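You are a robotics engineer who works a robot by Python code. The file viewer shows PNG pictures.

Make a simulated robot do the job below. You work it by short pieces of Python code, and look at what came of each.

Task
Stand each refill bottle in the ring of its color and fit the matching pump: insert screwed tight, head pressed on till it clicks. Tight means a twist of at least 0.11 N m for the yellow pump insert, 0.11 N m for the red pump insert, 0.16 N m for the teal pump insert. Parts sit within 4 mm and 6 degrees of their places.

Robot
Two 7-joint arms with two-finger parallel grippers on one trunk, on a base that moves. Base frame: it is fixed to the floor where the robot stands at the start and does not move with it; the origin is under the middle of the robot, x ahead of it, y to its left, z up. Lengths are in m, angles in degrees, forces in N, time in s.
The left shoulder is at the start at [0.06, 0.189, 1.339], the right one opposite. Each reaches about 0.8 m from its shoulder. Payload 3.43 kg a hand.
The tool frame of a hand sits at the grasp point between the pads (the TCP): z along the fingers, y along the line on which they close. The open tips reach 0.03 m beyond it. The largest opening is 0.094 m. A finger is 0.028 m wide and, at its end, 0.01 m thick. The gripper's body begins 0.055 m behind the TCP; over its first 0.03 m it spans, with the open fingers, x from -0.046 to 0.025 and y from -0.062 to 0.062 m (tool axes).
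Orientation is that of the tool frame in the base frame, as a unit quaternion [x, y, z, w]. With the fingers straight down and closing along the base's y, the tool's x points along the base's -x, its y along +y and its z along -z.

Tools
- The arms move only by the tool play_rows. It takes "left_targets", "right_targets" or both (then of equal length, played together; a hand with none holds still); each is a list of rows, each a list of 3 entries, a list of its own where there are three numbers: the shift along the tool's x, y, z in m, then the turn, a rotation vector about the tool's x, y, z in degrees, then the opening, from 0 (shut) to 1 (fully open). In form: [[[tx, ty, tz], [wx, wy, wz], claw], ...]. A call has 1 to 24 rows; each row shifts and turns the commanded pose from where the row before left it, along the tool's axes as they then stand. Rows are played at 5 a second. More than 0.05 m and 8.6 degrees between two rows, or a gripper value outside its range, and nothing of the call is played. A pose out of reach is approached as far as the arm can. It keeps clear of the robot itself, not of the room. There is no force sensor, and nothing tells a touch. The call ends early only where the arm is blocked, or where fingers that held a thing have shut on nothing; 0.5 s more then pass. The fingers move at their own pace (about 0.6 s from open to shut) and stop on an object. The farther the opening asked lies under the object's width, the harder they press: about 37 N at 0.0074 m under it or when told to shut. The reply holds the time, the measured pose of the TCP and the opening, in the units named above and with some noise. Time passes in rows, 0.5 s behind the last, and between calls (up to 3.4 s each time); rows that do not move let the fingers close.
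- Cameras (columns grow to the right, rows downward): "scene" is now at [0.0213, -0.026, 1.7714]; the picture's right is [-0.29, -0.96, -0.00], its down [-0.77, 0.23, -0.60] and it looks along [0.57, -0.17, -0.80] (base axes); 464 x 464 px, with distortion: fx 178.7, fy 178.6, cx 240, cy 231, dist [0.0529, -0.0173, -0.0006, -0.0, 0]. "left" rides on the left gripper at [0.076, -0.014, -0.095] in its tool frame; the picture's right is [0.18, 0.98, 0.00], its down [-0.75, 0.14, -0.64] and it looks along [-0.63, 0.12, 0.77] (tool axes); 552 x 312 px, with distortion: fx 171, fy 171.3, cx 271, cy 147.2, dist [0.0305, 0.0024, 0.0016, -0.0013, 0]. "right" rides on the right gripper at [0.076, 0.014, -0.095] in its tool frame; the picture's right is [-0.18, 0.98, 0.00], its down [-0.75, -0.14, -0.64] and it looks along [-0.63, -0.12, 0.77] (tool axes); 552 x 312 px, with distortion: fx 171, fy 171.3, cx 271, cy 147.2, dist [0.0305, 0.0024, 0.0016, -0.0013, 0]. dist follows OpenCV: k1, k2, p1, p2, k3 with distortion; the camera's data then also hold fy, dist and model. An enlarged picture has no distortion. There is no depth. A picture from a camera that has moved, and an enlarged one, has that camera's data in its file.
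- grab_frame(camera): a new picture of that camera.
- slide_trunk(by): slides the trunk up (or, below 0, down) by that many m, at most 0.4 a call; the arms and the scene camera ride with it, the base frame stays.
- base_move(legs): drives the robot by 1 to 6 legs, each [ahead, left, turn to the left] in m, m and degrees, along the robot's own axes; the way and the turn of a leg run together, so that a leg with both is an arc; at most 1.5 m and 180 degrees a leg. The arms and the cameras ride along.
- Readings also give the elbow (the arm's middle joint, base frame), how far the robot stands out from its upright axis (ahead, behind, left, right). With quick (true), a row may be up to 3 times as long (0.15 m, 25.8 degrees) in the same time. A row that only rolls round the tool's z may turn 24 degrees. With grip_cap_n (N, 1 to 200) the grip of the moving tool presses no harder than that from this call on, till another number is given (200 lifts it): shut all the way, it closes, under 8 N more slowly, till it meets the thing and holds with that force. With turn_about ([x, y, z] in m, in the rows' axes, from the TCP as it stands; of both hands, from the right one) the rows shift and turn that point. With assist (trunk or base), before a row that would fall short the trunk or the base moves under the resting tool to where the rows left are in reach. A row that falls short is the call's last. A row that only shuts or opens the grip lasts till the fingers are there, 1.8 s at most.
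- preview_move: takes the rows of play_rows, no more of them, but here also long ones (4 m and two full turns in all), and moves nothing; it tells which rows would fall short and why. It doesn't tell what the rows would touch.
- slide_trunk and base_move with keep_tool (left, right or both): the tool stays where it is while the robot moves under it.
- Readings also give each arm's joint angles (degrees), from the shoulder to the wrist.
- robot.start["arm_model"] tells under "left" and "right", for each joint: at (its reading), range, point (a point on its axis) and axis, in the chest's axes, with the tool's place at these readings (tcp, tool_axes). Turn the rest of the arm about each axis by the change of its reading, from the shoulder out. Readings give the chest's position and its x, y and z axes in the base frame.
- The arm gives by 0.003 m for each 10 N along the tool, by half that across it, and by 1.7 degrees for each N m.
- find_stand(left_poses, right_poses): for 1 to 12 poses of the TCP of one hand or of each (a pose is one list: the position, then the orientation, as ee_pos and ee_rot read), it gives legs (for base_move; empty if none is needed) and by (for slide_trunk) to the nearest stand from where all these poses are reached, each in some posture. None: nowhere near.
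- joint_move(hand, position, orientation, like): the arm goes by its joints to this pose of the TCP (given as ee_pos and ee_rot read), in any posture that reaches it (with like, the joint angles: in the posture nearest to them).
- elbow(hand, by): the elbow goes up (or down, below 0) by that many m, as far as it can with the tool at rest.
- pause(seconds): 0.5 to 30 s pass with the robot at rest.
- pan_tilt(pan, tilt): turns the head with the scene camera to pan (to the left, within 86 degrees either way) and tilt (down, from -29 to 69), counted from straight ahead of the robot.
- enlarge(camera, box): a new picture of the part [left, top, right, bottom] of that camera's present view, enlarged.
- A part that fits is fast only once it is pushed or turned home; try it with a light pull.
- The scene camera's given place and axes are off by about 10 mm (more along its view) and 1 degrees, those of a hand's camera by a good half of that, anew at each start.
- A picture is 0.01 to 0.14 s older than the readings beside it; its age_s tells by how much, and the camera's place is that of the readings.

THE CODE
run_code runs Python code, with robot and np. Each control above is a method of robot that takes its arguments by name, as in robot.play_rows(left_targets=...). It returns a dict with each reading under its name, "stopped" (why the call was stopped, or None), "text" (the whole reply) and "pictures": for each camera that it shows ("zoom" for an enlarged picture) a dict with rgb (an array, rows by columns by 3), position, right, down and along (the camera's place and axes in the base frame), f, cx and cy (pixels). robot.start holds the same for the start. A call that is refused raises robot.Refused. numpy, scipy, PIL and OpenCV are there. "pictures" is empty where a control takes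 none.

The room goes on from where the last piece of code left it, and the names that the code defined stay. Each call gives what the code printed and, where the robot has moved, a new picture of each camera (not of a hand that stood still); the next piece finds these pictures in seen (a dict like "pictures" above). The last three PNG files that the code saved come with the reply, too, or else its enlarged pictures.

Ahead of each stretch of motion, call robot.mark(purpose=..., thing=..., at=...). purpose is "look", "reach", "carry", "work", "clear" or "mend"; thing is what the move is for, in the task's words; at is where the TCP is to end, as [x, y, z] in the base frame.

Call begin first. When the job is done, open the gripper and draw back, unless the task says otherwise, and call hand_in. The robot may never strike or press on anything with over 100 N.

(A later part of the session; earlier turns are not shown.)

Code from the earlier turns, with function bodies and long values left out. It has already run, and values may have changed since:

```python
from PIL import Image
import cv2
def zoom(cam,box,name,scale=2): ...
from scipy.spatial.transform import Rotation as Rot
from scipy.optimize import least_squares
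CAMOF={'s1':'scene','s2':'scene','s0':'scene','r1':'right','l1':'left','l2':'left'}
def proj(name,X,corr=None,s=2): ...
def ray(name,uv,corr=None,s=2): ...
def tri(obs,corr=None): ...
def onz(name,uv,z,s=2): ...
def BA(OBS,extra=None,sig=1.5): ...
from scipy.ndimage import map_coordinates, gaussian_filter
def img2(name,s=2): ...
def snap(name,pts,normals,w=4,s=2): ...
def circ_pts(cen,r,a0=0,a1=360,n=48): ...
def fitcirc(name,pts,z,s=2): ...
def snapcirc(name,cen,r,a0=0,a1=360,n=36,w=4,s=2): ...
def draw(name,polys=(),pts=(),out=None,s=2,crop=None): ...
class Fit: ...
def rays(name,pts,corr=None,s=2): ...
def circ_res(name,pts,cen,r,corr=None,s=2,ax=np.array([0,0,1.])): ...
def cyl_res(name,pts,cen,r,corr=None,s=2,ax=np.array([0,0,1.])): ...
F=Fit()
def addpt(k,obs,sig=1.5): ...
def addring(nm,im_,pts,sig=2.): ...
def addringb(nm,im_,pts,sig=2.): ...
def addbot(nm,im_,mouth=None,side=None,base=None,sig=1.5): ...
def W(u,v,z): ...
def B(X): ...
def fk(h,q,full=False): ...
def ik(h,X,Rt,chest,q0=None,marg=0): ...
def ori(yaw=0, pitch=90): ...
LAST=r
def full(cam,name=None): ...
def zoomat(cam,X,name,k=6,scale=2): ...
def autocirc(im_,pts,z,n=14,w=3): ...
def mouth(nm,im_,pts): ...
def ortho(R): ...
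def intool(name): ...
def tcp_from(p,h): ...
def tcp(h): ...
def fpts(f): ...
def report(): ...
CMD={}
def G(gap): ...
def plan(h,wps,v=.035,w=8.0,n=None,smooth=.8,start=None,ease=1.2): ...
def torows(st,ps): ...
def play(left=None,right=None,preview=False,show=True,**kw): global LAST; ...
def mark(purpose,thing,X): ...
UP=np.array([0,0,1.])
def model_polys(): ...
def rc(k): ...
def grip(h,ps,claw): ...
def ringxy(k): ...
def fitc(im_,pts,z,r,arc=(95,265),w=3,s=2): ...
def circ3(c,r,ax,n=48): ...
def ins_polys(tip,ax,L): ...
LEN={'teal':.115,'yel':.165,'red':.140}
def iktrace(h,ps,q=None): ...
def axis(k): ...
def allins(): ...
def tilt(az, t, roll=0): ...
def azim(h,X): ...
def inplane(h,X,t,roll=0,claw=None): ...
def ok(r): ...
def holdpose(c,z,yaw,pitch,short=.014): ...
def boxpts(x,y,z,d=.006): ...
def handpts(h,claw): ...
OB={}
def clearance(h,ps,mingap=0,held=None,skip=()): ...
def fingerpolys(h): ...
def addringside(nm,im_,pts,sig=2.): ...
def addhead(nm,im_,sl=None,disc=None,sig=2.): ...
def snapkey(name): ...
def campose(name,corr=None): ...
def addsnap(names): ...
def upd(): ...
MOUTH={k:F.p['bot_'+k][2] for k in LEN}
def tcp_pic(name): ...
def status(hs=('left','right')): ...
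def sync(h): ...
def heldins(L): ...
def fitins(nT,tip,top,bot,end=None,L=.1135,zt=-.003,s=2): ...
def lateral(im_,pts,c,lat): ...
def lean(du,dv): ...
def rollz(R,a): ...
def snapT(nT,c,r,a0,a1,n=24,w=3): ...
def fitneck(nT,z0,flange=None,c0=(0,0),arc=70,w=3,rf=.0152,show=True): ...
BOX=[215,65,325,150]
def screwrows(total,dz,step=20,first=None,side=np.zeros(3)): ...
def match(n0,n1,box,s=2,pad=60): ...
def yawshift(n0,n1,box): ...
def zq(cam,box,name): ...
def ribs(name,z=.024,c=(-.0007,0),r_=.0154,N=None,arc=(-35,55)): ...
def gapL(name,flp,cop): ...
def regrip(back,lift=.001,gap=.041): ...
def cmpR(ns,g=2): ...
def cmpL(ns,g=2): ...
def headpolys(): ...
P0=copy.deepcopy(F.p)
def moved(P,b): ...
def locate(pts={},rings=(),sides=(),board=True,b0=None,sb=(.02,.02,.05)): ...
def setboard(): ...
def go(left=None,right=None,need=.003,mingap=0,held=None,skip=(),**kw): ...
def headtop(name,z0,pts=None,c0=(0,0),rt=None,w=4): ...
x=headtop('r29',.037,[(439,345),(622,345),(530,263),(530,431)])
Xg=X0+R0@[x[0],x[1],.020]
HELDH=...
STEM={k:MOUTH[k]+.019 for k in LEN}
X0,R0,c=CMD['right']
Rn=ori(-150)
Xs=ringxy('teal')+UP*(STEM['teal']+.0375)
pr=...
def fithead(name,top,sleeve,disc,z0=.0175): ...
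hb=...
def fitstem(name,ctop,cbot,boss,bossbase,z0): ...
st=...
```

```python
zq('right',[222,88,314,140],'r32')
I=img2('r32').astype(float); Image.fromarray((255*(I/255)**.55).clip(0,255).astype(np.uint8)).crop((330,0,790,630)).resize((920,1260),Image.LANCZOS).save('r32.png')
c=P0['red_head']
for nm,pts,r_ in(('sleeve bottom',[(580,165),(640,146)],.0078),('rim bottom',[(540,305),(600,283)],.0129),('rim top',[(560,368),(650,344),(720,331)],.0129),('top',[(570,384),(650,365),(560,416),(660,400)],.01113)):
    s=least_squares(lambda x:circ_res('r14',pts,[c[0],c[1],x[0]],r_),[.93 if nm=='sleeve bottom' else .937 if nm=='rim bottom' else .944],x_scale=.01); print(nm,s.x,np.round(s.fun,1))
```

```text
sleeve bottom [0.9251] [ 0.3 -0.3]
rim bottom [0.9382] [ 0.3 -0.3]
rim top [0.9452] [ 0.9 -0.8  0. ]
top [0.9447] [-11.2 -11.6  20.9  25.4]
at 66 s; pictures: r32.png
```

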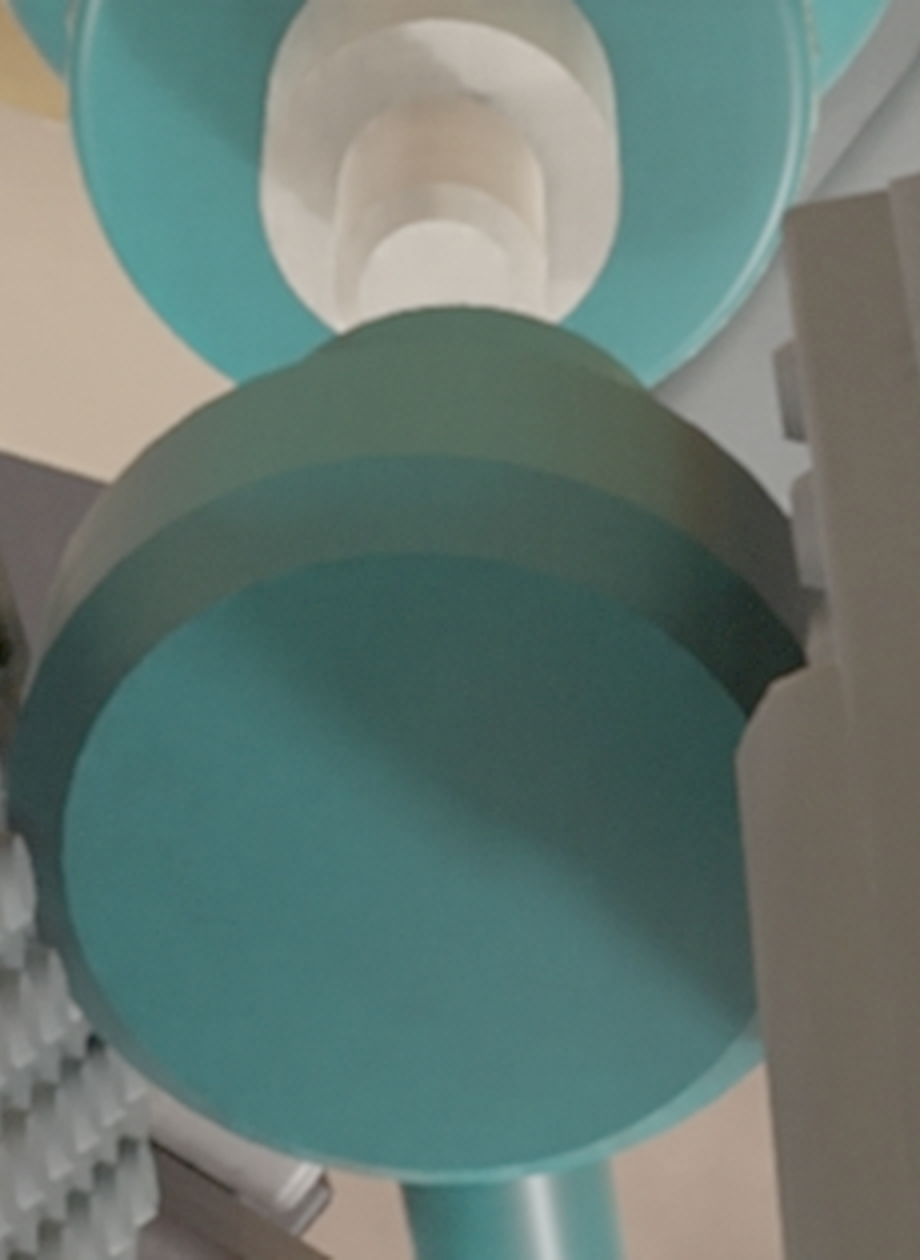

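```python
cv=lambda L:[(330+(x+.5)/2-.5,(y+.5)/2-.5) for x,y in L]
HE=dict(top=cv([(63,860),(85,745),(200,615),(425,553),(650,620),(740,705),(750,1020),(620,1135),(450,1172),(130,1030)]),
 rt=cv([(15,720),(130,565),(270,480),(420,455),(600,490),(720,565),(800,660)]),rb=cv([(60,565),(130,465),(240,385),(660,395),(760,475)]),sl=cv([(310,358),(370,320),(460,305),(560,322),(635,378)]))
HD=dict(top=(0,.011),rt=(.0018,.0128),rb=(.0088,.0128),sl=(.0218,.0078))
def fithead(name,E,z0=.0155):
    nT=intool(name)
    def f(x):
        a=np.array([x[3],x[4],1.]); a/=np.linalg.norm(a)
        return np.r_[np.concatenate([circ_res(nT,E[k],x[:3]+a*HD[k][0],HD[k][1],ax=a) for k in E]),(x[2]-z0)/.0005,x[3:]/.03]
    s=least_squares(f,[0,0,z0,0,0],x_scale=.01,loss='soft_l1'); x=s.x; a=np.array([x[3],x[4],1]); b=x[:3]+a*.0218
    print('head top',x[:3]*1000,'tilt',np.degrees(x[3:]),'sleeve end',b*1000,'res',s.fun.std().round(2)); return x[:3],a/np.linalg.norm(a),b
HT,ha,hb=fithead('r32',HE)
def hpolys(T,a): return [circ3(T+a*d,r_,a) for d,r_ in HD.values()]
nT='r32T'
x,e=fitcirc(nT,cv([(260,190),(622,190),(435,18),(300,75),(570,65),(300,295),(585,292)]),.0578+.009); print('boss',x*1000,e)
draw(nT,hpolys(HT,ha)+[circ_pts([x[0],x[1],.0668],x[2]),circ_pts([x[0],x[1],.0578],.003)])
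```

```text
head top [-0.1169 -0.2616 15.516 ] tilt [0.4081 3.0542] sleeve end [ 0.0384  0.9004 37.316 ] res 1.75
boss [-1.0167 -0.3106  7.1407] 0.8625074858698356
at 66 s; pictures: r32T_o.png
```

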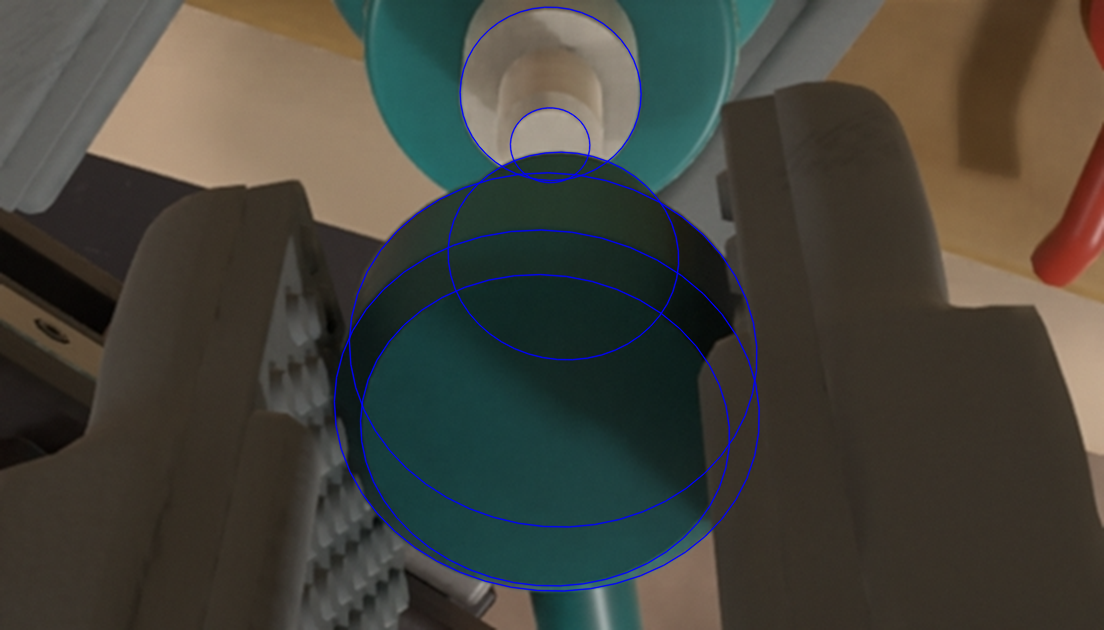

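```python
def align(a,frac=1.):
    v=np.cross(a,UP); return Rot.from_rotvec(v*frac).as_matrix()
X0,R0,c=CMD['right']; st=np.array([-.0008,-.0003,.0573])
Rn=R0@align(ha,.8); Xn=X0+R0@(st-UP*.003)-Rn@hb
play(None,plan('right',[(Xn,Rn,None)],v=.008,n=4))
HB=[222,88,314,140]
def showgamma(name,g=.6,polys=()):
    I=img2(name).astype(float); I=(255*(I/255)**g).clip(0,255).astype(np.uint8).copy()
    for Pn in polys:
        uv=proj(name+'T',np.array(Pn)); cv2.polylines(I,[np.round(uv*16).astype(np.int32)],False,(0,0,255),1,cv2.LINE_AA,4)
    Image.fromarray(I).save(name+'.png')
zq('right',HB,'r33'); intool('r33'); ax=Rn.T@R0[:,2]; sp=hb+ax*.003
def spolys(sp,ax): return [circ3(sp+ax*d,r_,ax) for d,r_ in((.009,.00712),(.018,.00712),(.032,.0154))]
showgamma('r33',polys=spolys(sp,ax))
```

```text
t 67.1 chest [0.2291, 0.0669, 1.3931]
right cmd [0.629  0.0669 1.0875] cam-cmd [0.2 1.3 0.3] ee-cmd [ 0.1  1.7 -1.2] deg [-0.29  0.12 -0.43] [-0.32  0.09 -0.57] gap 0.0243 q [-15.1, 40.4, 33.0, 83.0, 4.7, 24.7, 160.8]
at 67 s; pictures: scene, right, r33.png
```

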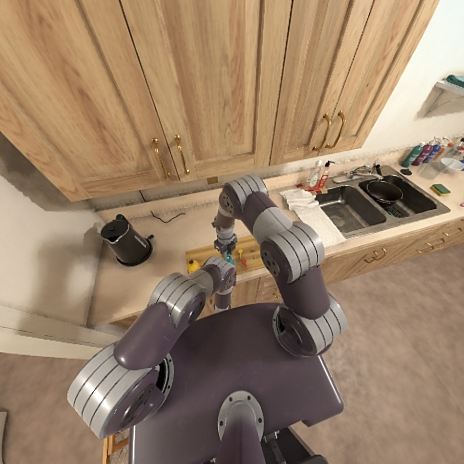

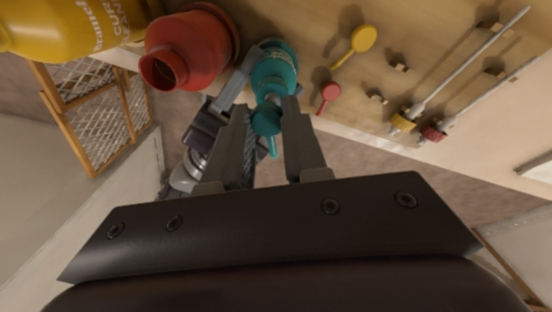

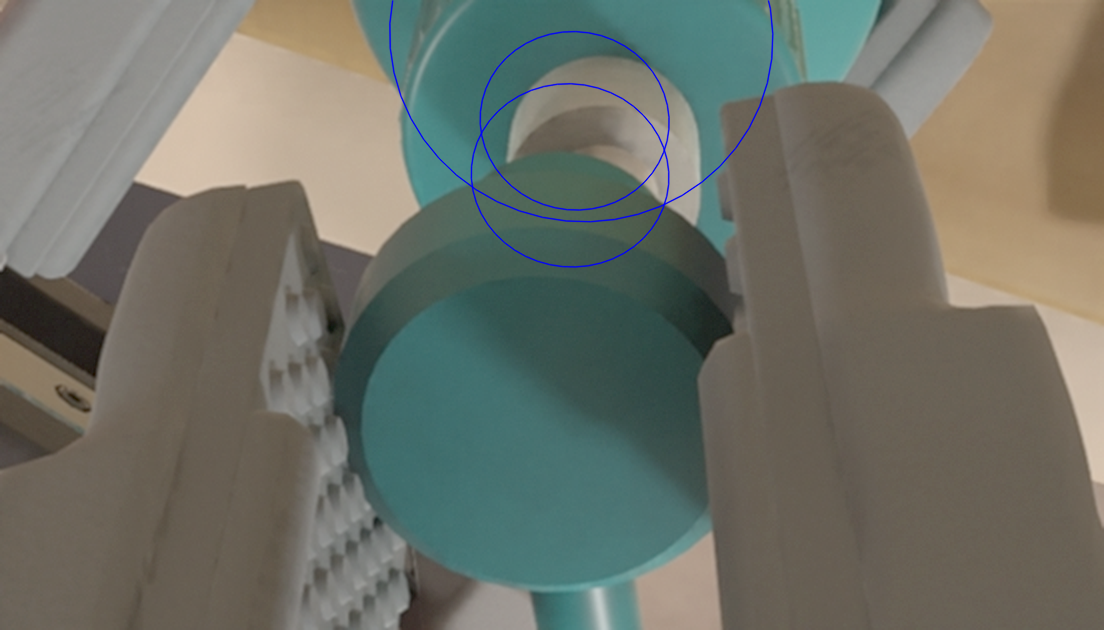

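```python
def fitboss(name,sp,ax,pts=None,w=5):
    nT=intool(name); sp=np.array(sp,float)
    if pts is not None: sp[:2]=least_squares(lambda x:circ_res(nT,pts,np.r_[x,sp[2]]+ax*.018,.00712,ax=ax),sp[:2],x_scale=.01).x
    for w_ in(w,4):
        q=snapcirc(nT,sp+ax*.018,.00712,-55,75,24,w_)
        s=least_squares(lambda x:circ_res(nT,q,np.r_[x,sp[2]]+ax*.018,.00712,ax=ax),sp[:2],x_scale=.01,loss='soft_l1'); sp[:2]=s.x
    print('stem in tool',np.round(sp*1000,2),'res',s.fun.std().round(2),len(q)); return sp
print('earlier',fitboss('r31',st,UP))
sp=fitboss('r33',sp,ax,[(517,115),(550,73),(607,56),(660,73),(693,115)])
d=sp-(hb+ax*.003); print(d*1000)
X0,R0,c=CMD['right']
play(None,plan('right',[(X0+R0@d-UP*.001,None,None)],n=2))
zq('right',HB,'r34'); sp=fitboss('r34',hb+ax*.002,ax,w=22); print((sp-hb)*1000)
showgamma('r34',polys=spolys(hb+ax*.002,ax))
```

```text
stem in tool [-1.3  -0.46 57.3 ] res 0.14 24
earlier [-0.0013 -0.0005  0.0573]
stem in tool [-2.2   2.91 40.31] res 0.22 24
[-2.2572  1.8792  0.    ]
t 67.7 chest [0.2291, 0.0669, 1.3931]
right cmd [0.628  0.0641 1.0864] cam-cmd [-0.2  0.4 -1.1] ee-cmd [-0.8  0.7 -0.4] deg [-0.25  0.16 -0.48] [-0.21  0.15 -0.57] gap 0.0243 q [-14.7, 40.3, 33.3, 83.2, 4.8, 24.3, 160.3]
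stem in tool [ 0.28  0.94 39.31] res 0.26 24
[0.2429 0.0424 1.9982]
at 68 s; pictures: scene, r34.png
```

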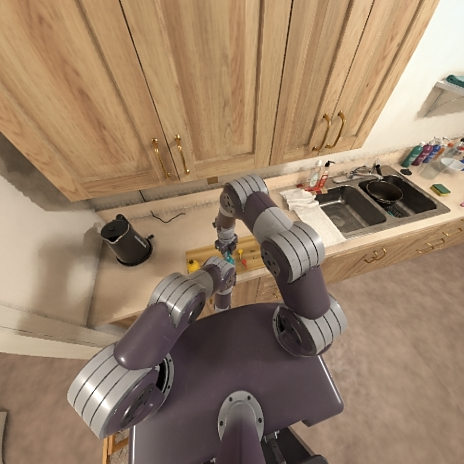

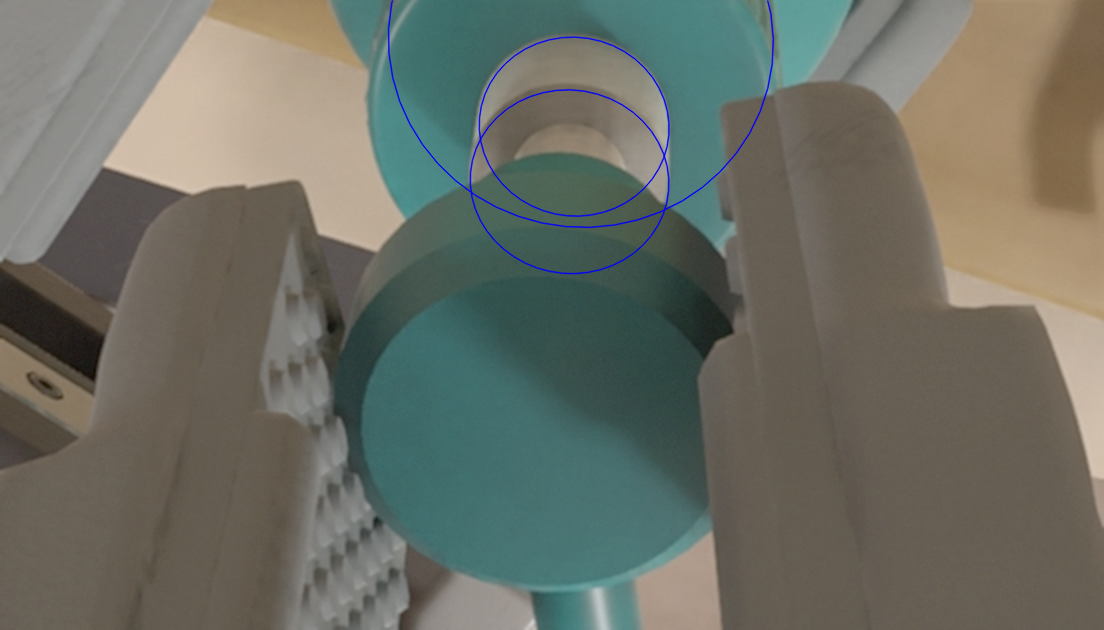

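```python
def depth(name,hb,ax):
    # how far the stem's tip is inside the sleeve, from the boss's foot along the head's axis
    nT=intool(name); I=img2(name).astype(float); I=gaussian_filter(I[...,0]/(I[...,1]+5),1); ds=np.arange(-.004,.016,.0001); sc=[]
    for d in ds:
        c=hb+ax*(.018-d); A=proj(nT,circ_pts(c,.00712-.0002,-25,45,20)); Bq=proj(nT,circ_pts(c,.00712+.0002,-25,45,20))
        sc.append(np.mean(map_coordinates(I,[A[:,1],A[:,0]],order=1)-map_coordinates(I,[Bq[:,1],Bq[:,0]],order=1)))
    return round(float(ds[np.argmax(sc)]*1000),1)
print('before',depth('r34',hb,ax))
X0,R0,c=CMD['right']; ZH0=X0[2]
mark('work','teal pump head',X0-UP*.011)
play(None,plan('right',[(X0-UP*.012,None,None)],v=.004))
zq('right',HB,'r35'); print('depth',depth('r35',hb,ax)); showgamma('r35')
zoomat('scene',Xs-UP*.04,'s21',10)
```

```text
before -2.5
t 69.1 chest [0.2287, 0.0671, 1.3931]
right cmd [0.628  0.0641 1.0744] cam-cmd [0.2 1.7 4.5] ee-cmd [0.2 3.1 3.3] deg [-0.46 -0.15 -0.52] [-0.37 -0.32 -0.58] gap 0.0243 q [-14.9, 41.5, 33.5, 82.5, 4.7, 23.3, 160.5]
depth 8.6
s21 1767.4 354.9 -14.6 (464, 464, 3)
at 69 s; pictures: scene, right, r35.png, s21.png
```

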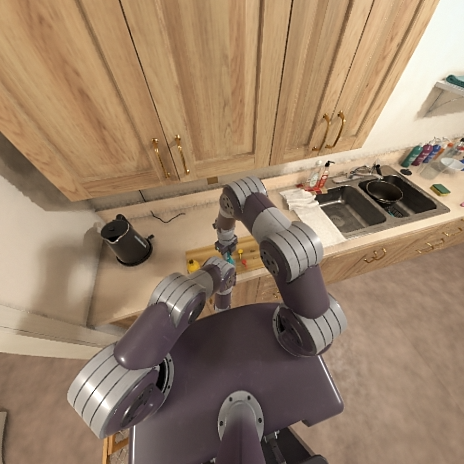

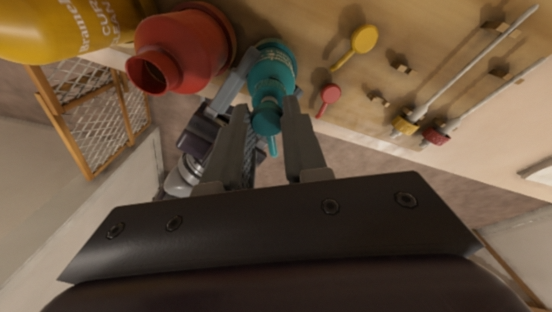

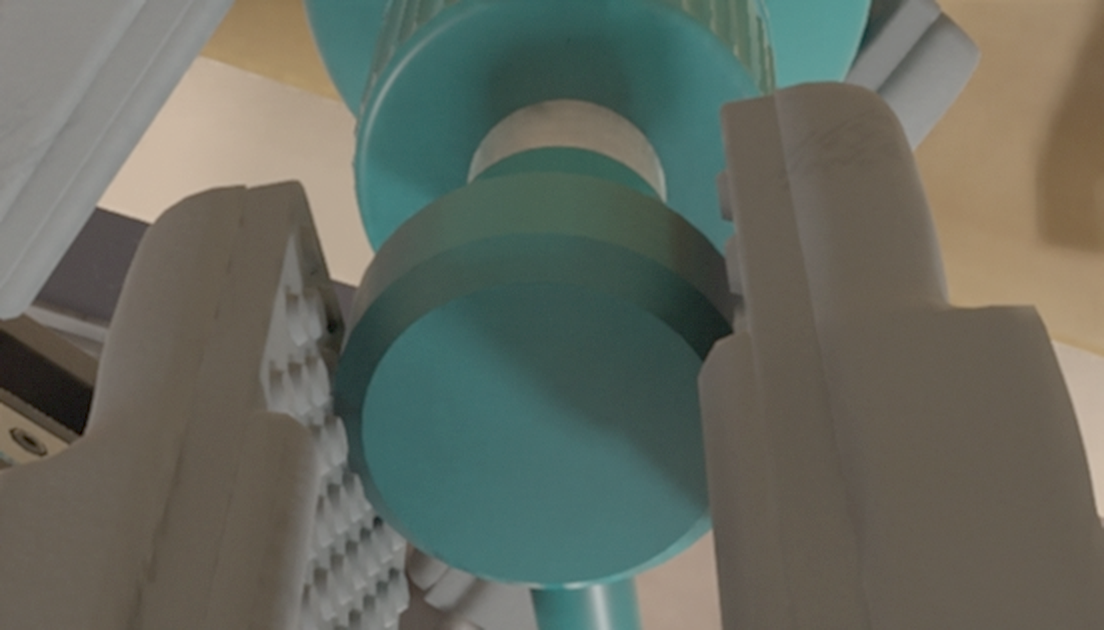

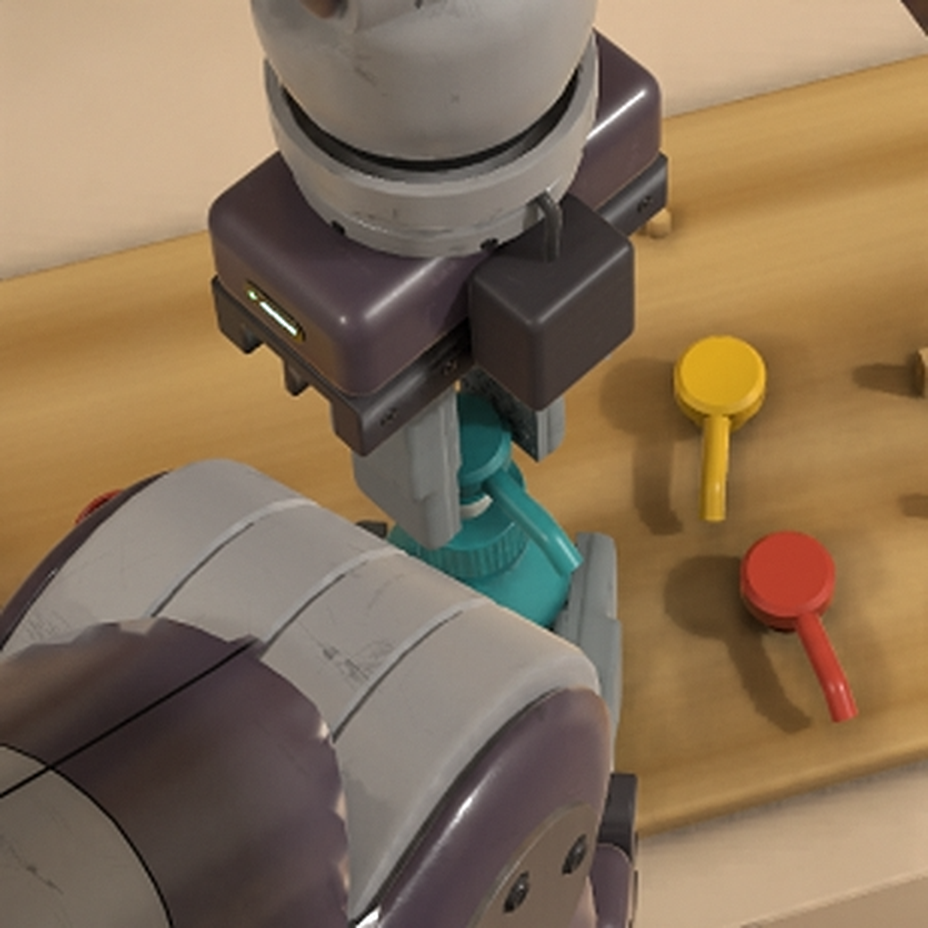

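```python
def band(name):
    I=img2(name).astype(float); I=gaussian_filter(I,(1,1,0)); wh=I.min(2)/(I.max(2)+1); 
    col=wh[20:230,545:580].mean(1); g=np.gradient(col); i=np.argmax(g); j=i+np.argmin(g[i:]); sub=lambda a,b,c:(a-c)/(2*(a-2*b+c))
    i2=20+i+sub(*g[i-1:i+2]); j2=20+j+sub(*g[j-1:j+2]); return np.round([i2,j2,j2-i2],1)
print(band('r34'),band('r35'))
X0,R0,c=CMD['right']
play(None,plan('right',[(X0-UP*.005+R0@[-.0005,0,0],None,None)],v=.003))
zq('right',HB,'r36'); print('depth',depth('r36',hb,ax),band('r36')); showgamma('r36')
```

```text
[ 33.6 154.8 121.2] [ 97.1 148.3  51.2]
t 69.8 chest [0.2274, 0.0669, 1.3938]
right cmd [0.6275 0.0639 1.0694] cam-cmd [1.3 2.3 7.3] ee-cmd [1.2 2.  7.5] deg [-0.32 -0.23 -0.54] [-0.26 -0.27 -0.46] gap 0.0243 q [-14.8, 41.9, 33.4, 82.2, 4.8, 23.4, 160.3]
depth 9.7 [104.  148.1  44. ]
at 70 s; pictures: scene, r36.png
```

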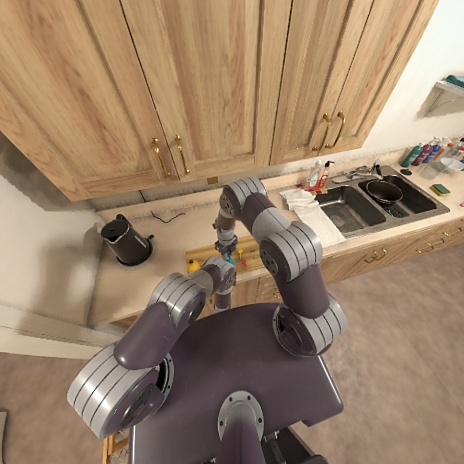

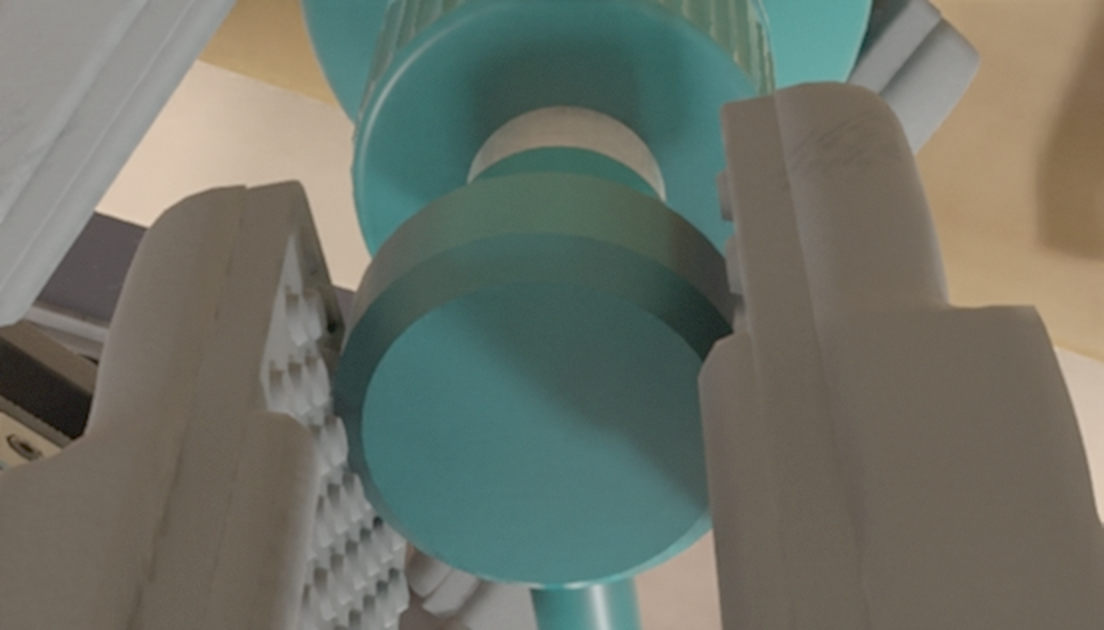

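```python
X0,R0,c=CMD['right']
play(None,[[X0-UP*.0025,R0,c]])
zq('right',HB,'r37'); b=band('r37'); print(b)
if b[2]>42.5:
    X0,R0,c=CMD['right']; zt=(tcp('right')[0][2]+LAST['right_ee_pos'][2])/2
    play(None,plan('right',[(np.r_[X0[:2],zt+.002]+W(.0007,.001,0),None,None)],v=.005))
    zq('right',HB,'r38'); print(band('r38')); showgamma('r38'); status(['left'])
```

```text
t 70.4 chest [0.2268, 0.0677, 1.3934]
right cmd [0.6275 0.0639 1.0669] cam-cmd [1.3 2.4 9.7] ee-cmd [1.2 2.1 9.9] deg [-0.33 -0.25 -0.55] [-0.21 -0.37 -0.47] gap 0.0243 q [-14.8, 42.1, 33.3, 82.0, 4.8, 23.5, 160.3]
[104.7 148.2  43.5]
t 71.4 chest [0.2287, 0.0649, 1.3938]
right cmd [0.6282 0.0649 1.0787] cam-cmd [1.  1.4 0.4] ee-cmd [0.3 1.2 0.2] deg [-0.48  0.07 -0.48] [-0.42  0.04 -0.57] gap 0.0243 q [-15.0, 41.5, 33.3, 82.5, 4.4, 23.7, 160.9]
[102.8 148.2  45.4]
left cmd [0.6141 0.0725 0.9776] cam-cmd [-0.1 -1.4  0.4] ee-cmd [ 0.6 -0.2  0.6] deg [-0.09 -0.39 -0.  ] [-0.24 -0.44 -0.03] gap 0.0485 q [-47.1, 85.7, 33.0, 71.5, 27.0, -85.7, 4.5]
at 71 s; pictures: scene, r38.png
```

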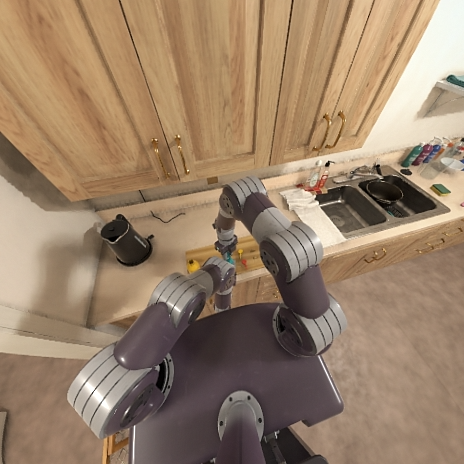

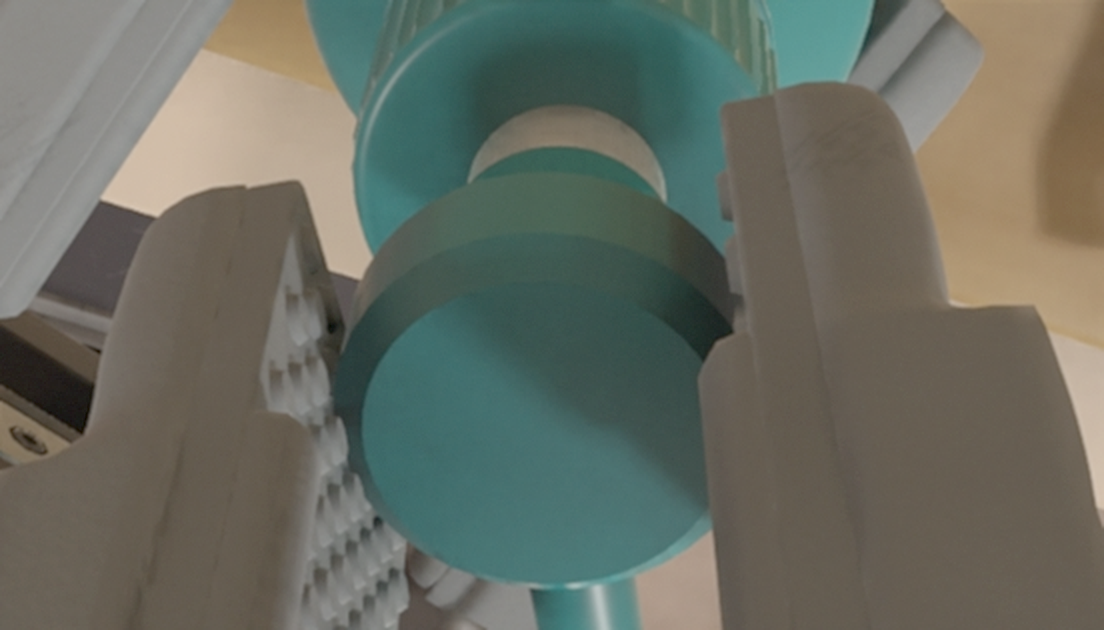

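```python
X0,R0,c=CMD['right']
play(None,[[X0+UP*.003,R0,c]])
zq('right',HB,'r39'); print(band('r39')); showgamma('r39'); status(['left'])
```

```text
t 71.9 chest [0.2286, 0.0652, 1.394]
right cmd [0.6282 0.0649 1.0817] cam-cmd [-0.9  2.6 -1.5] ee-cmd [ 0.2  2.9 -1.8] deg [-0.51  0.09 -0.51] [-0.52 -0.01 -0.57] gap 0.0243 q [-15.0, 41.3, 33.3, 82.7, 4.4, 23.9, 160.9]
[101.9 148.2  46.3]
left cmd [0.6141 0.0725 0.9776] cam-cmd [-0.1 -0.1  2. ] ee-cmd [-0.4 -0.2  2.1] deg [-0.31 -0.71  0.17] [-0.22 -0.61  0.11] gap 0.0485 q [-47.1, 85.5, 33.0, 71.6, 27.0, -85.9, 4.5]
at 72 s; pictures: scene, r39.png
```

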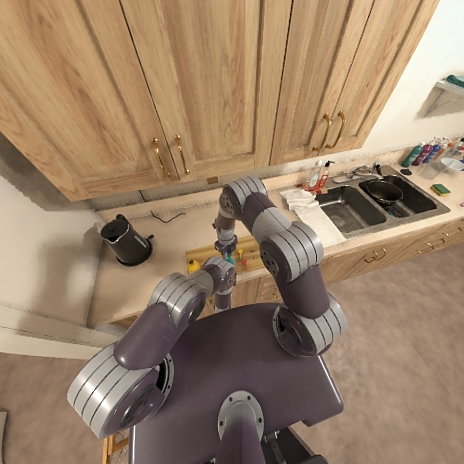

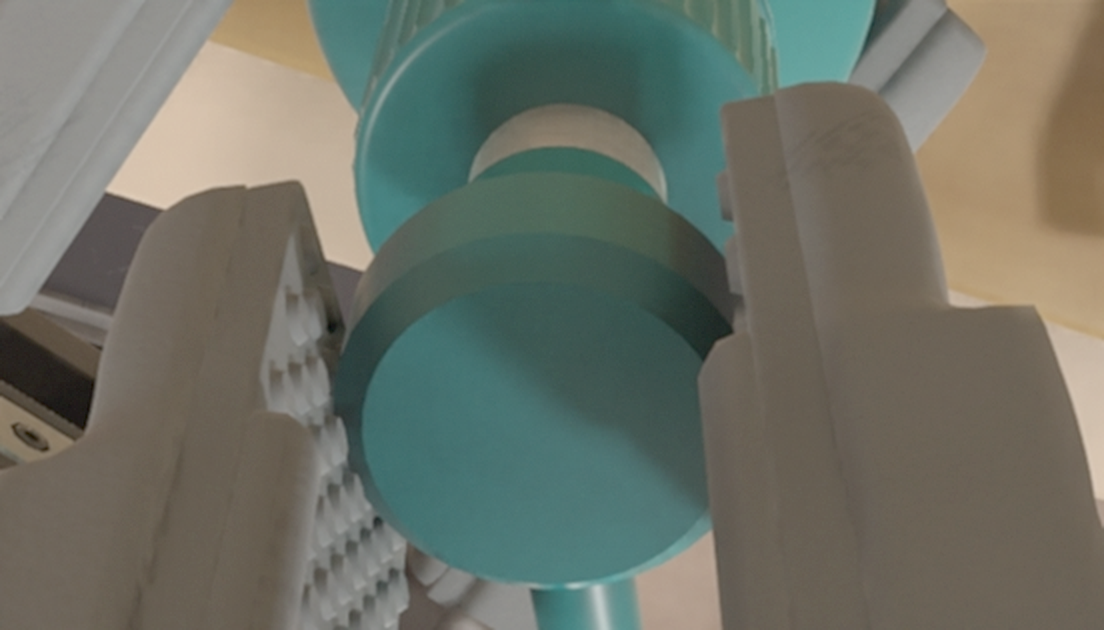

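```python
OB['top_teal']=(ringxy('teal')[:2],.0135,1.065); OB['noz_teal']=((ringxy('teal')+W(-.026,-.015,0))[:2],.014,1.061)
X0,R0,c=CMD['right']
pr=[[X0-UP*.0025,R0,0],[X0-UP*.0025,R0,G(.046)]]
ir=B(F.p['red_stem']); print(ir)
wr=[(X0+UP*.04,ori(-146),None),inplane('right',W(.617,-.03,1.115),6,-120),inplane('right',W(.603,-.11,1.085),22,-85),inplane('right',W(.588,-.17,1.045),40,-48),(W(.571,ir[1],.985),ori(0,30),G(.047))]
pr+=plan('right',wr,v=.03,w=8.3,smooth=.45,ease=2,start=pr[-1]); print(len(pr))
mark('clear','teal pump head',X0+UP*.04); assert ok(play(None,pr,preview=True)); assert clearance('right',pr[1:],.046)>.003
play(None,pr[:2],show=False)
mark('reach','red pump insert',W(ir[0]+.004,ir[1],.9405)); go(None,pr[2:])
zoom('right',[170,40,370,135],'r40');CAMOF['r40']='right'
LEN2=['yel','red']
def allins(): return sum([ins_polys(F.p[k+'_stem'],axis(k),np.linalg.norm(F.p[k+'_end']-F.p[k+'_stem'])) for k in LEN2],[])
draw('r40',allins(),out='r40')
zoomat('scene',W(.65,-.04,.98),'s22',5); draw('s22',allins()+headpolys()[1:],out='s22')
```

```text
[ 0.5965 -0.2079  0.9396]
25
right hand would fall short: row 8, 9, 10, 11, 12, 13 (row 8: joint 3 at its end (1 is at the shoulder); short by 0.03 m and 17.0 degrees; another posture of the arm reaches the last pose; with assist the robot looks for a place from which the rows are in reach)
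Traceback (most recent call last):
  File "code66", line 8, in <module>
    mark('clear','teal pump head',X0+UP*.04); assert ok(play(None,pr,preview=True)); assert clearance('right',pr[1:],.046)>.003
                                                     ~~^^^^^^^^^^^^^^^^^^^^^^^^^^^^
AssertionError
at 72 s; pictures: scene
```

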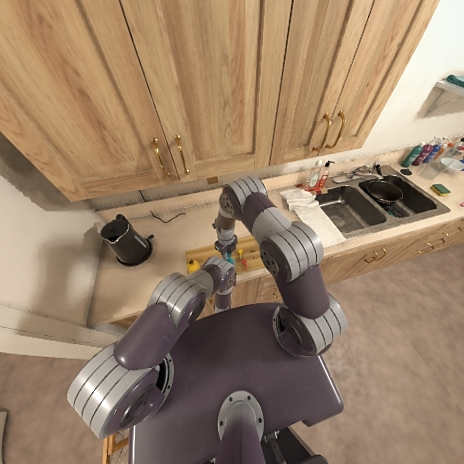

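```python
CH=(np.array(LAST['chest position']),ortho(np.array(LAST['chest axes']).T))
def projplane(h,ps,t0=36,t1=55):
    out=[]
    for X,R,c in ps:
        z=B(R[:,2]); t=np.degrees(np.arccos(-z[2])); az=np.degrees(np.arctan2(z[1],z[0])); w=np.clip((t1-t)/(t1-t0),0,1)*np.clip((t-3)/3,0,1)
        a=np.radians(az+w*((azim(h,X)-az+180)%360-180)); z2=W(np.sin(np.radians(t))*np.cos(a),np.sin(np.radians(t))*np.sin(a),z[2])
        out.append([X,Rot.from_rotvec(np.cross(R[:,2],z2)).as_matrix()@R,c])
    return out
p0=[[X0-UP*.0025,R0,0],[X0-UP*.0025,R0,G(.046)]]
for nm,wr in dict(a=[(X0+UP*.04,ori(-140),None),inplane('right',W(.617,-.03,1.115),6,-115),inplane('right',W(.603,-.11,1.085),22,-82),inplane('right',W(.588,-.17,1.045),40,-48),(W(.571,ir[1],.985),ori(0,30),G(.047))],
  b=[(X0+UP*.04,ori(-140),None),inplane('right',W(.617,-.03,1.11),4,-115),inplane('right',W(.603,-.10,1.06),18,-85),inplane('right',W(.588,-.15,1.025),40,-48),(W(.571,ir[1],.985),ori(0,30),G(.047))],
  c=[(X0+UP*.04,ori(-140),None),inplane('right',W(.615,-.02,1.11),8,-118),inplane('right',W(.595,-.06,1.08),28,-95),inplane('right',W(.585,-.12,1.04),45,-55),(W(.571,ir[1],.985),ori(0,30),G(.047))]).items():
    pr=projplane('right',plan('right',wr,v=.03,w=8.2,smooth=.45,ease=1.6,start=p0[-1])); print(nm,len(pr),max(np.linalg.norm(r_[1]) for r_ in torows(p0[-1],pr)))
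    if ok(play(None,pr,preview=True)): break
iktrace('right',pr); clearance('right',pr,.046)
```

```text
a 22 8.888827348497664
every row is in reach
[0.6282 0.0649 1.0861] [-15.  40.  33.  83.   5.  24. 158.] 0.0
[0.6281 0.064  1.1056] [-15.  37.  33.  85.   2.  25. 156.] 0.0
[0.6264 0.0495 1.1197] [-14.  34.  34.  88.  -1.  24. 150.] 0.0
[0.623  0.0207 1.1186] [-10.  31.  35.  91.  -2.  19. 139.] 0.0
[ 0.6195 -0.0089  1.1164] [ -5.  30.  37.  94.  -1.  15. 126.] 0.0
[ 0.6161 -0.0344  1.1127] [ -1.  28.  39.  95.   0.  10. 113.] 0.0
[ 0.613  -0.053   1.1064] [  2.  27.  41.  97.   1.   4. 103.] 0.0
[ 0.6099 -0.0708  1.0997] [ 4. 26. 44. 98. -1. -2. 94.] 0.0
[ 0.6068 -0.0886  1.093 ] [ 7. 26. 47. 99. -0. -9. 83.] 0.0
[ 0.6036 -0.1058  1.0862] [ 10.  26.  49.  99.  -0. -16.  73.] 0.0
[ 0.6005 -0.1198  1.0784] [ 12.  27.  51.  99.  -0. -22.  64.] 0.0
[ 0.5974 -0.1322  1.0702] [ 14.  28.  54.  98.  -0. -28.  55.] 0.0
[ 0.5943 -0.1446  1.0619] [ 16.  30.  57.  97.  -0. -35.  46.] 0.0
[ 0.5913 -0.157   1.0537] [ 18.  32.  59.  95.  -0. -42.  37.] 0.0
[ 0.5882 -0.1685  1.0451] [ 20.  34.  61.  93.  -0. -48.  28.] 0.0
[ 0.5852 -0.1761  1.0352] [ 22.  38.  64.  90.  -2. -55.  21.] 0.0
[ 0.5823 -0.1827  1.0249] [ 26.  41.  66.  86.  -7. -60.  14.] 0.0
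[ 0.5794 -0.1892  1.0147] [ 31.  45.  67.  82. -15. -65.   7.] 0.0
[ 0.5765 -0.1956  1.0044] [ 38.  50.  67.  77. -27. -67.   1.] 0.0
[ 0.5736 -0.2021  0.9942] [ 43.  55.  66.  73. -36. -68.  -5.] 0.0
[ 0.5716 -0.2064  0.9873] [ 46.  58.  65.  69. -42. -68.  -8.] 0.0
[ 0.571  -0.2079  0.985 ] [ 47.  59.  65.  68. -44. -68.  -9.] 0.0
right clear mm {'stem_teal': (15.7, 1), 'top_teal': (8.5, 2), 'noz_teal': (11.2, 2)}
at 72 s; pictures: scene
```

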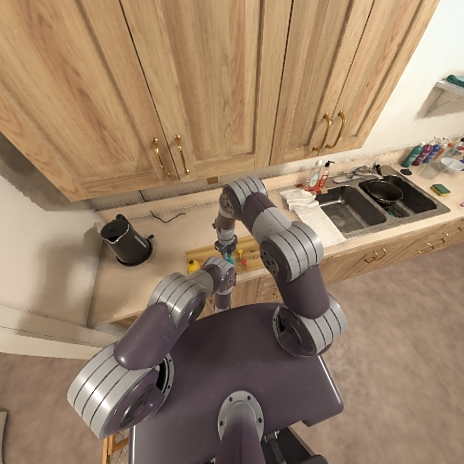

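```python
def maxturn(st,ps): return max(np.linalg.norm(r_[1]) for r_ in torows(st,ps))
pr=projplane('right',plan('right',wr,v=.03,w=7.8,smooth=.45,ease=1.6,start=p0[-1])); print(len(pr),maxturn(p0[-1],pr))
assert len(pr)<=24 and maxturn(p0[-1],pr)<8.6 and ok(play(None,pr,preview=True))
mark('clear','teal pump head',X0+UP*.04); play(None,p0,show=False)
mark('reach','red pump insert',W(ir[0]+.004,ir[1],.9405)); go(None,pr)
zoom('right',[170,40,370,135],'r40');CAMOF['r40']='right'
LEN2=['yel','red']
def allins(): return sum([ins_polys(F.p[k+'_stem'],axis(k),np.linalg.norm(F.p[k+'_end']-F.p[k+'_stem'])) for k in LEN2],[])
draw('r40',allins(),out='r40')
zoomat('scene',W(.65,-.04,.98),'s22',5); draw('s22',allins()+headpolys()[1:],out='s22')
```

```text
23 8.58597810567905
every row is in reach
right clear mm {'stem_teal': (15.2, 1), 'top_teal': (8.5, 2), 'noz_teal': (11.0, 2)}
every row is in reach
t 78.8 chest [0.2279, 0.065, 1.3914]
right cmd [ 0.571  -0.2079  0.985 ] cam-cmd [-1.   1.5  1.4] ee-cmd [-0.8  1.8  1.1] deg [-0.23  0.1  -0.61] [-0.18  0.18 -0.53] gap 0.0463 q [46.9, 77.0, 28.5, 98.0, -40.3, -77.0, -17.6]
r40 477.0 278.0 322.0 (315, 552, 3)
s22 895.9 199.7 120.0 (464, 464, 3)
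at 79 s; pictures: scene, right, r40.png, s22.png
```

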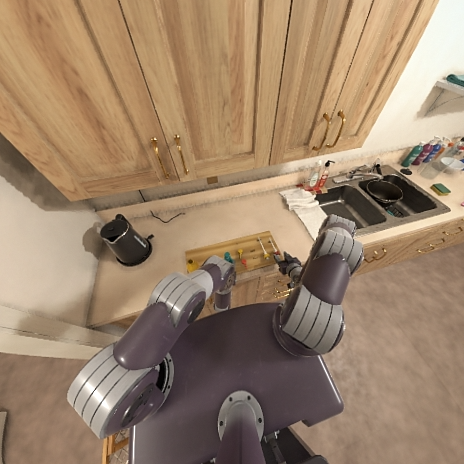

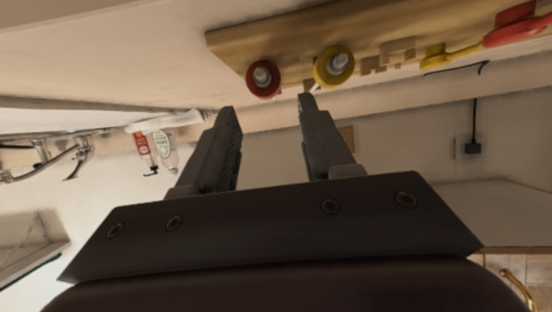

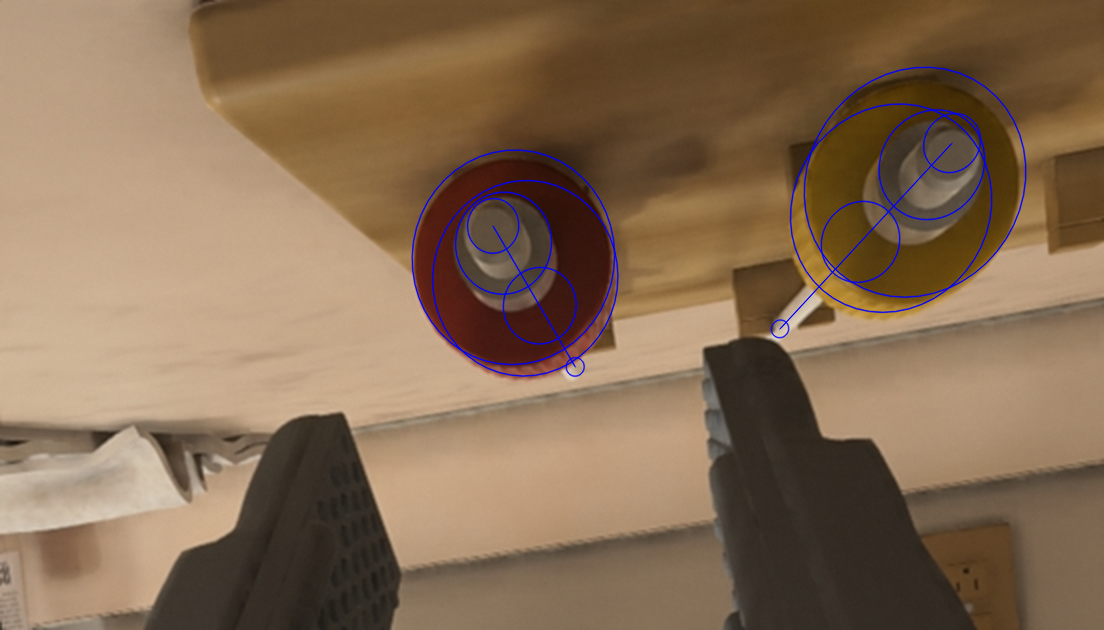

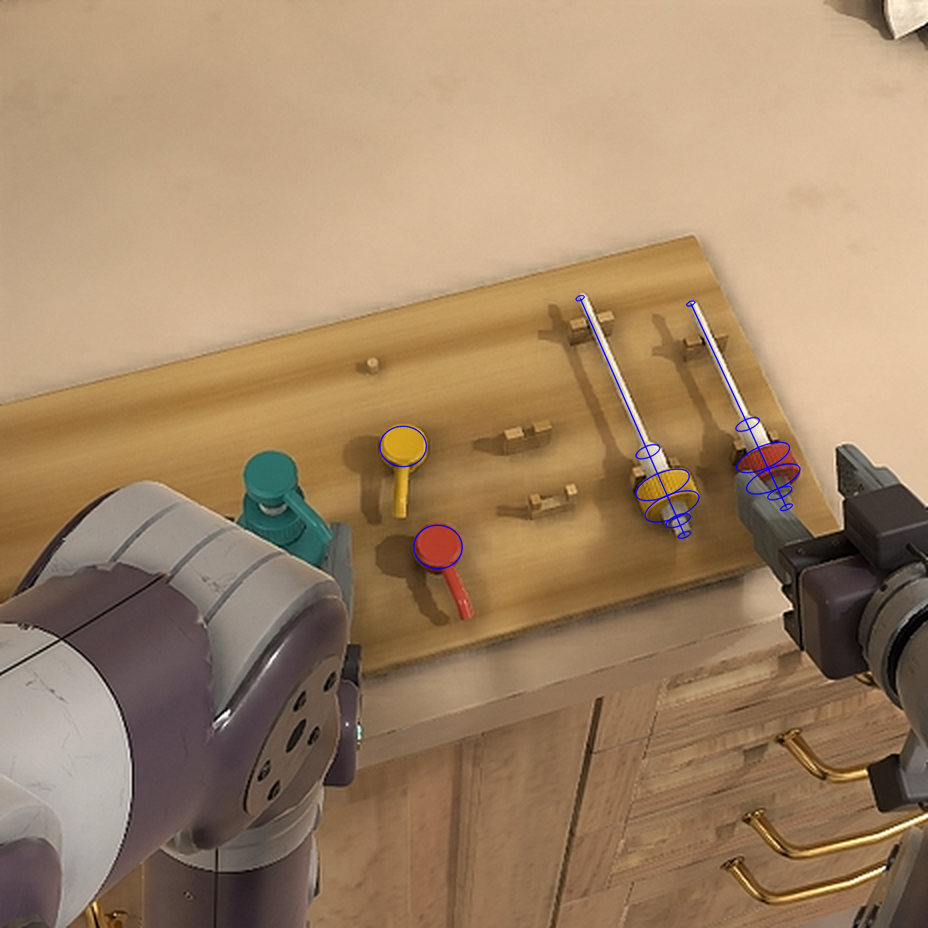

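```python
def onv(name,uv,v):
    o,d=ray(name,uv); o,d=B(o),B(d); return o+d*(v-o[1])/d[1]
def onu(name,uv,u):
    o,d=ray(name,uv); o,d=B(o),B(d); return o+d*(u-o[0])/d[0]
print('board corner',onu('r40',(213,104),.576),onu('r40',(192,12),.575))
locate({'r40':{'red_stem':(492,224),'yel_stem':(951,153),'red_end':(572,372)}},board=False)
XR,RR=tcp_pic('r40'); print(B(XR))
CMD['right'][0]=(XR+CMD['right'][0]+W(-.0005,.001,.0008))/2; CMD['right'][1]=ortho(RR*2+CMD['right'][1])
gi=F.p['red_stem']+W(.0038,0,0); gi[2]=.9408
pr=plan('right',[(gi+W(-.037,0,.006),ori(0,1),G(.046)),(gi+W(-.02,0,.001),ori(0,0),None)],v=.015,smooth=.5,ease=2)
XL,RL,c=CMD['left']
pl=[[XL,RL,G(.06)]]
pl+=plan('left',[(XL-RL[:,2]*.03+UP*.004,None,None),(XL-RL[:,2]*.06+UP*.008+W(0,.004,0),ori(-14,14),G(.069))],v=.015,smooth=.4,ease=2,start=pl[0])
clearance('left',pl,.06,skip=('noz_teal',)); clearance('right',pr); r=play(pl,pr,preview=True); iktrace('left',pl); iktrace('right',pr)
```

```text
board corner [ 0.576  -0.2352  0.926 ] [ 0.575  -0.235   0.9167]
board [ 8.8421 -1.4567  0.    ] -0.1858493139346562 {'snap_right': array([ 0.1,  0.1, -0.6])} {'snap_right_0': 0.46, 'bp': 0.0, 'r40': 1.78}
[ 0.5702 -0.2062  0.9857]
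left clear mm {'ring_teal': (8.8, 1), 'body_teal': (4.7, 1), 'neck_teal': (13.9, 1), 'ring_red': (14.4, 1), 'body_red': (2.3, 7), 'neck_red': (15.8, 7), 'top_teal': (15.9, 1), 'counter': (15.4, 1)}
right clear mm {'ins_yel': (12.3, 7), 'ins_red': (8.6, 7), 'counter': (11.2, 7), 'board': (3.2, 7)}
every row is in reach
[0.6141 0.0725 0.9776] [-47.  86.  33.  71.  27. -85.   4.] 0.0
[0.6116 0.0734 0.9786] [-47.  86.  33.  72.  27. -85.   5.] 0.0
[0.6044 0.0761 0.9815] [-48.  85.  34.  73.  28. -86.   5.] 0.0
[0.5925 0.0804 0.9864] [-49.  83.  36.  75.  29. -88.   7.] 0.0
[0.5797 0.0861 0.9917] [-52.  82.  37.  77.  33. -89.   9.] 0.0
[0.5684 0.0918 0.9963] [-55.  81.  38.  79.  38. -89.  11.] 0.0
[0.5616 0.0953 0.9991] [-57.  80.  38.  80.  41. -89.  12.] 0.0
[0.5594 0.0965 1.    ] [-57.  80.  39.  80.  42. -89.  12.] 0.0
[ 0.5699 -0.2066  0.9832] [ 48.  79.  28.  95. -42. -78. -17.] 0.0
[ 0.5685 -0.2069  0.9758] [ 50.  84.  28.  91. -46. -83. -18.] 0.0
[ 0.5666 -0.2072  0.9652] [ 52.  92.  27.  83. -50. -89. -18.] 0.0
[ 0.5649 -0.2076  0.9546] [ 54. 101.  25.  74. -54. -95. -16.] 0.0
[ 0.5687 -0.2078  0.9462] [ 54. 107.  22.  67. -55. -98. -13.] 0.0
[ 0.5771 -0.2079  0.9428] [ 52. 109.  21.  65. -53. -99. -12.] 0.0
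[ 0.5803 -0.2079  0.9418] [ 51. 110.  21.  64. -52. -99. -11.] 0.0
at 79 s; pictures: scene
```

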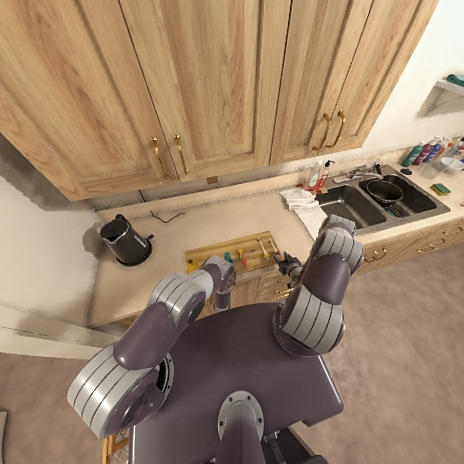

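```python
pl=[[XL,RL,G(.06)]]
pl+=plan('left',[(XL-RL[:,2]*.03+UP*.004+W(0,-.001,0),ori(-17,14),None),(W(.553,.092,1.0),ori(-12,14),G(.069))],v=.015,smooth=.4,ease=2,start=pl[0])
go(pl,pr,mingap=.046,skip=('noz_teal',))
zoomat('scene',W(.6,-.17,.95),'s23',8); draw('s23',allins()+fingerpolys('right'),out='s23')
zoomat('left',W(.6,-.2,.94),'l28',5); draw('l28',allins()+fingerpolys('right')+headpolys()[1:],out='l28')
```

```text
left clear mm {'ring_teal': (8.8, 1), 'body_teal': (4.7, 1), 'neck_teal': (13.9, 1), 'ring_red': (14.4, 1), 'body_red': (3.5, 1), 'neck_red': (17.0, 1), 'top_teal': (15.9, 1), 'counter': (15.4, 1)}
right clear mm {'ins_yel': (12.3, 7), 'ins_red': (8.6, 7), 'counter': (11.2, 7), 'board': (3.2, 7)}
left hand would fall short: row 7 (row 7: the arm would meet the robot's body; short by 0.009 m and 1.0 degrees; the last pose is in reach with the trunk moved by -0.3 m; with assist the robot looks for a place from which the rows are in reach)
Traceback (most recent call last):
  File "code70", line 4, in <module>
    go(pl,pr,mingap=.046,skip=('noz_teal',))
    ~~^^^^^^^^^^^^^^^^^^^^^^^^^^^^^^^^^^^^^^
  File "code54", line 6, in go
    assert ok(play(left,right,preview=True)),'out of reach'
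           ~~^^^^^^^^^^^^^^^^^^^^^^^^^^^^^^^
AssertionError: out of reach
at 79 s; pictures: scene
```

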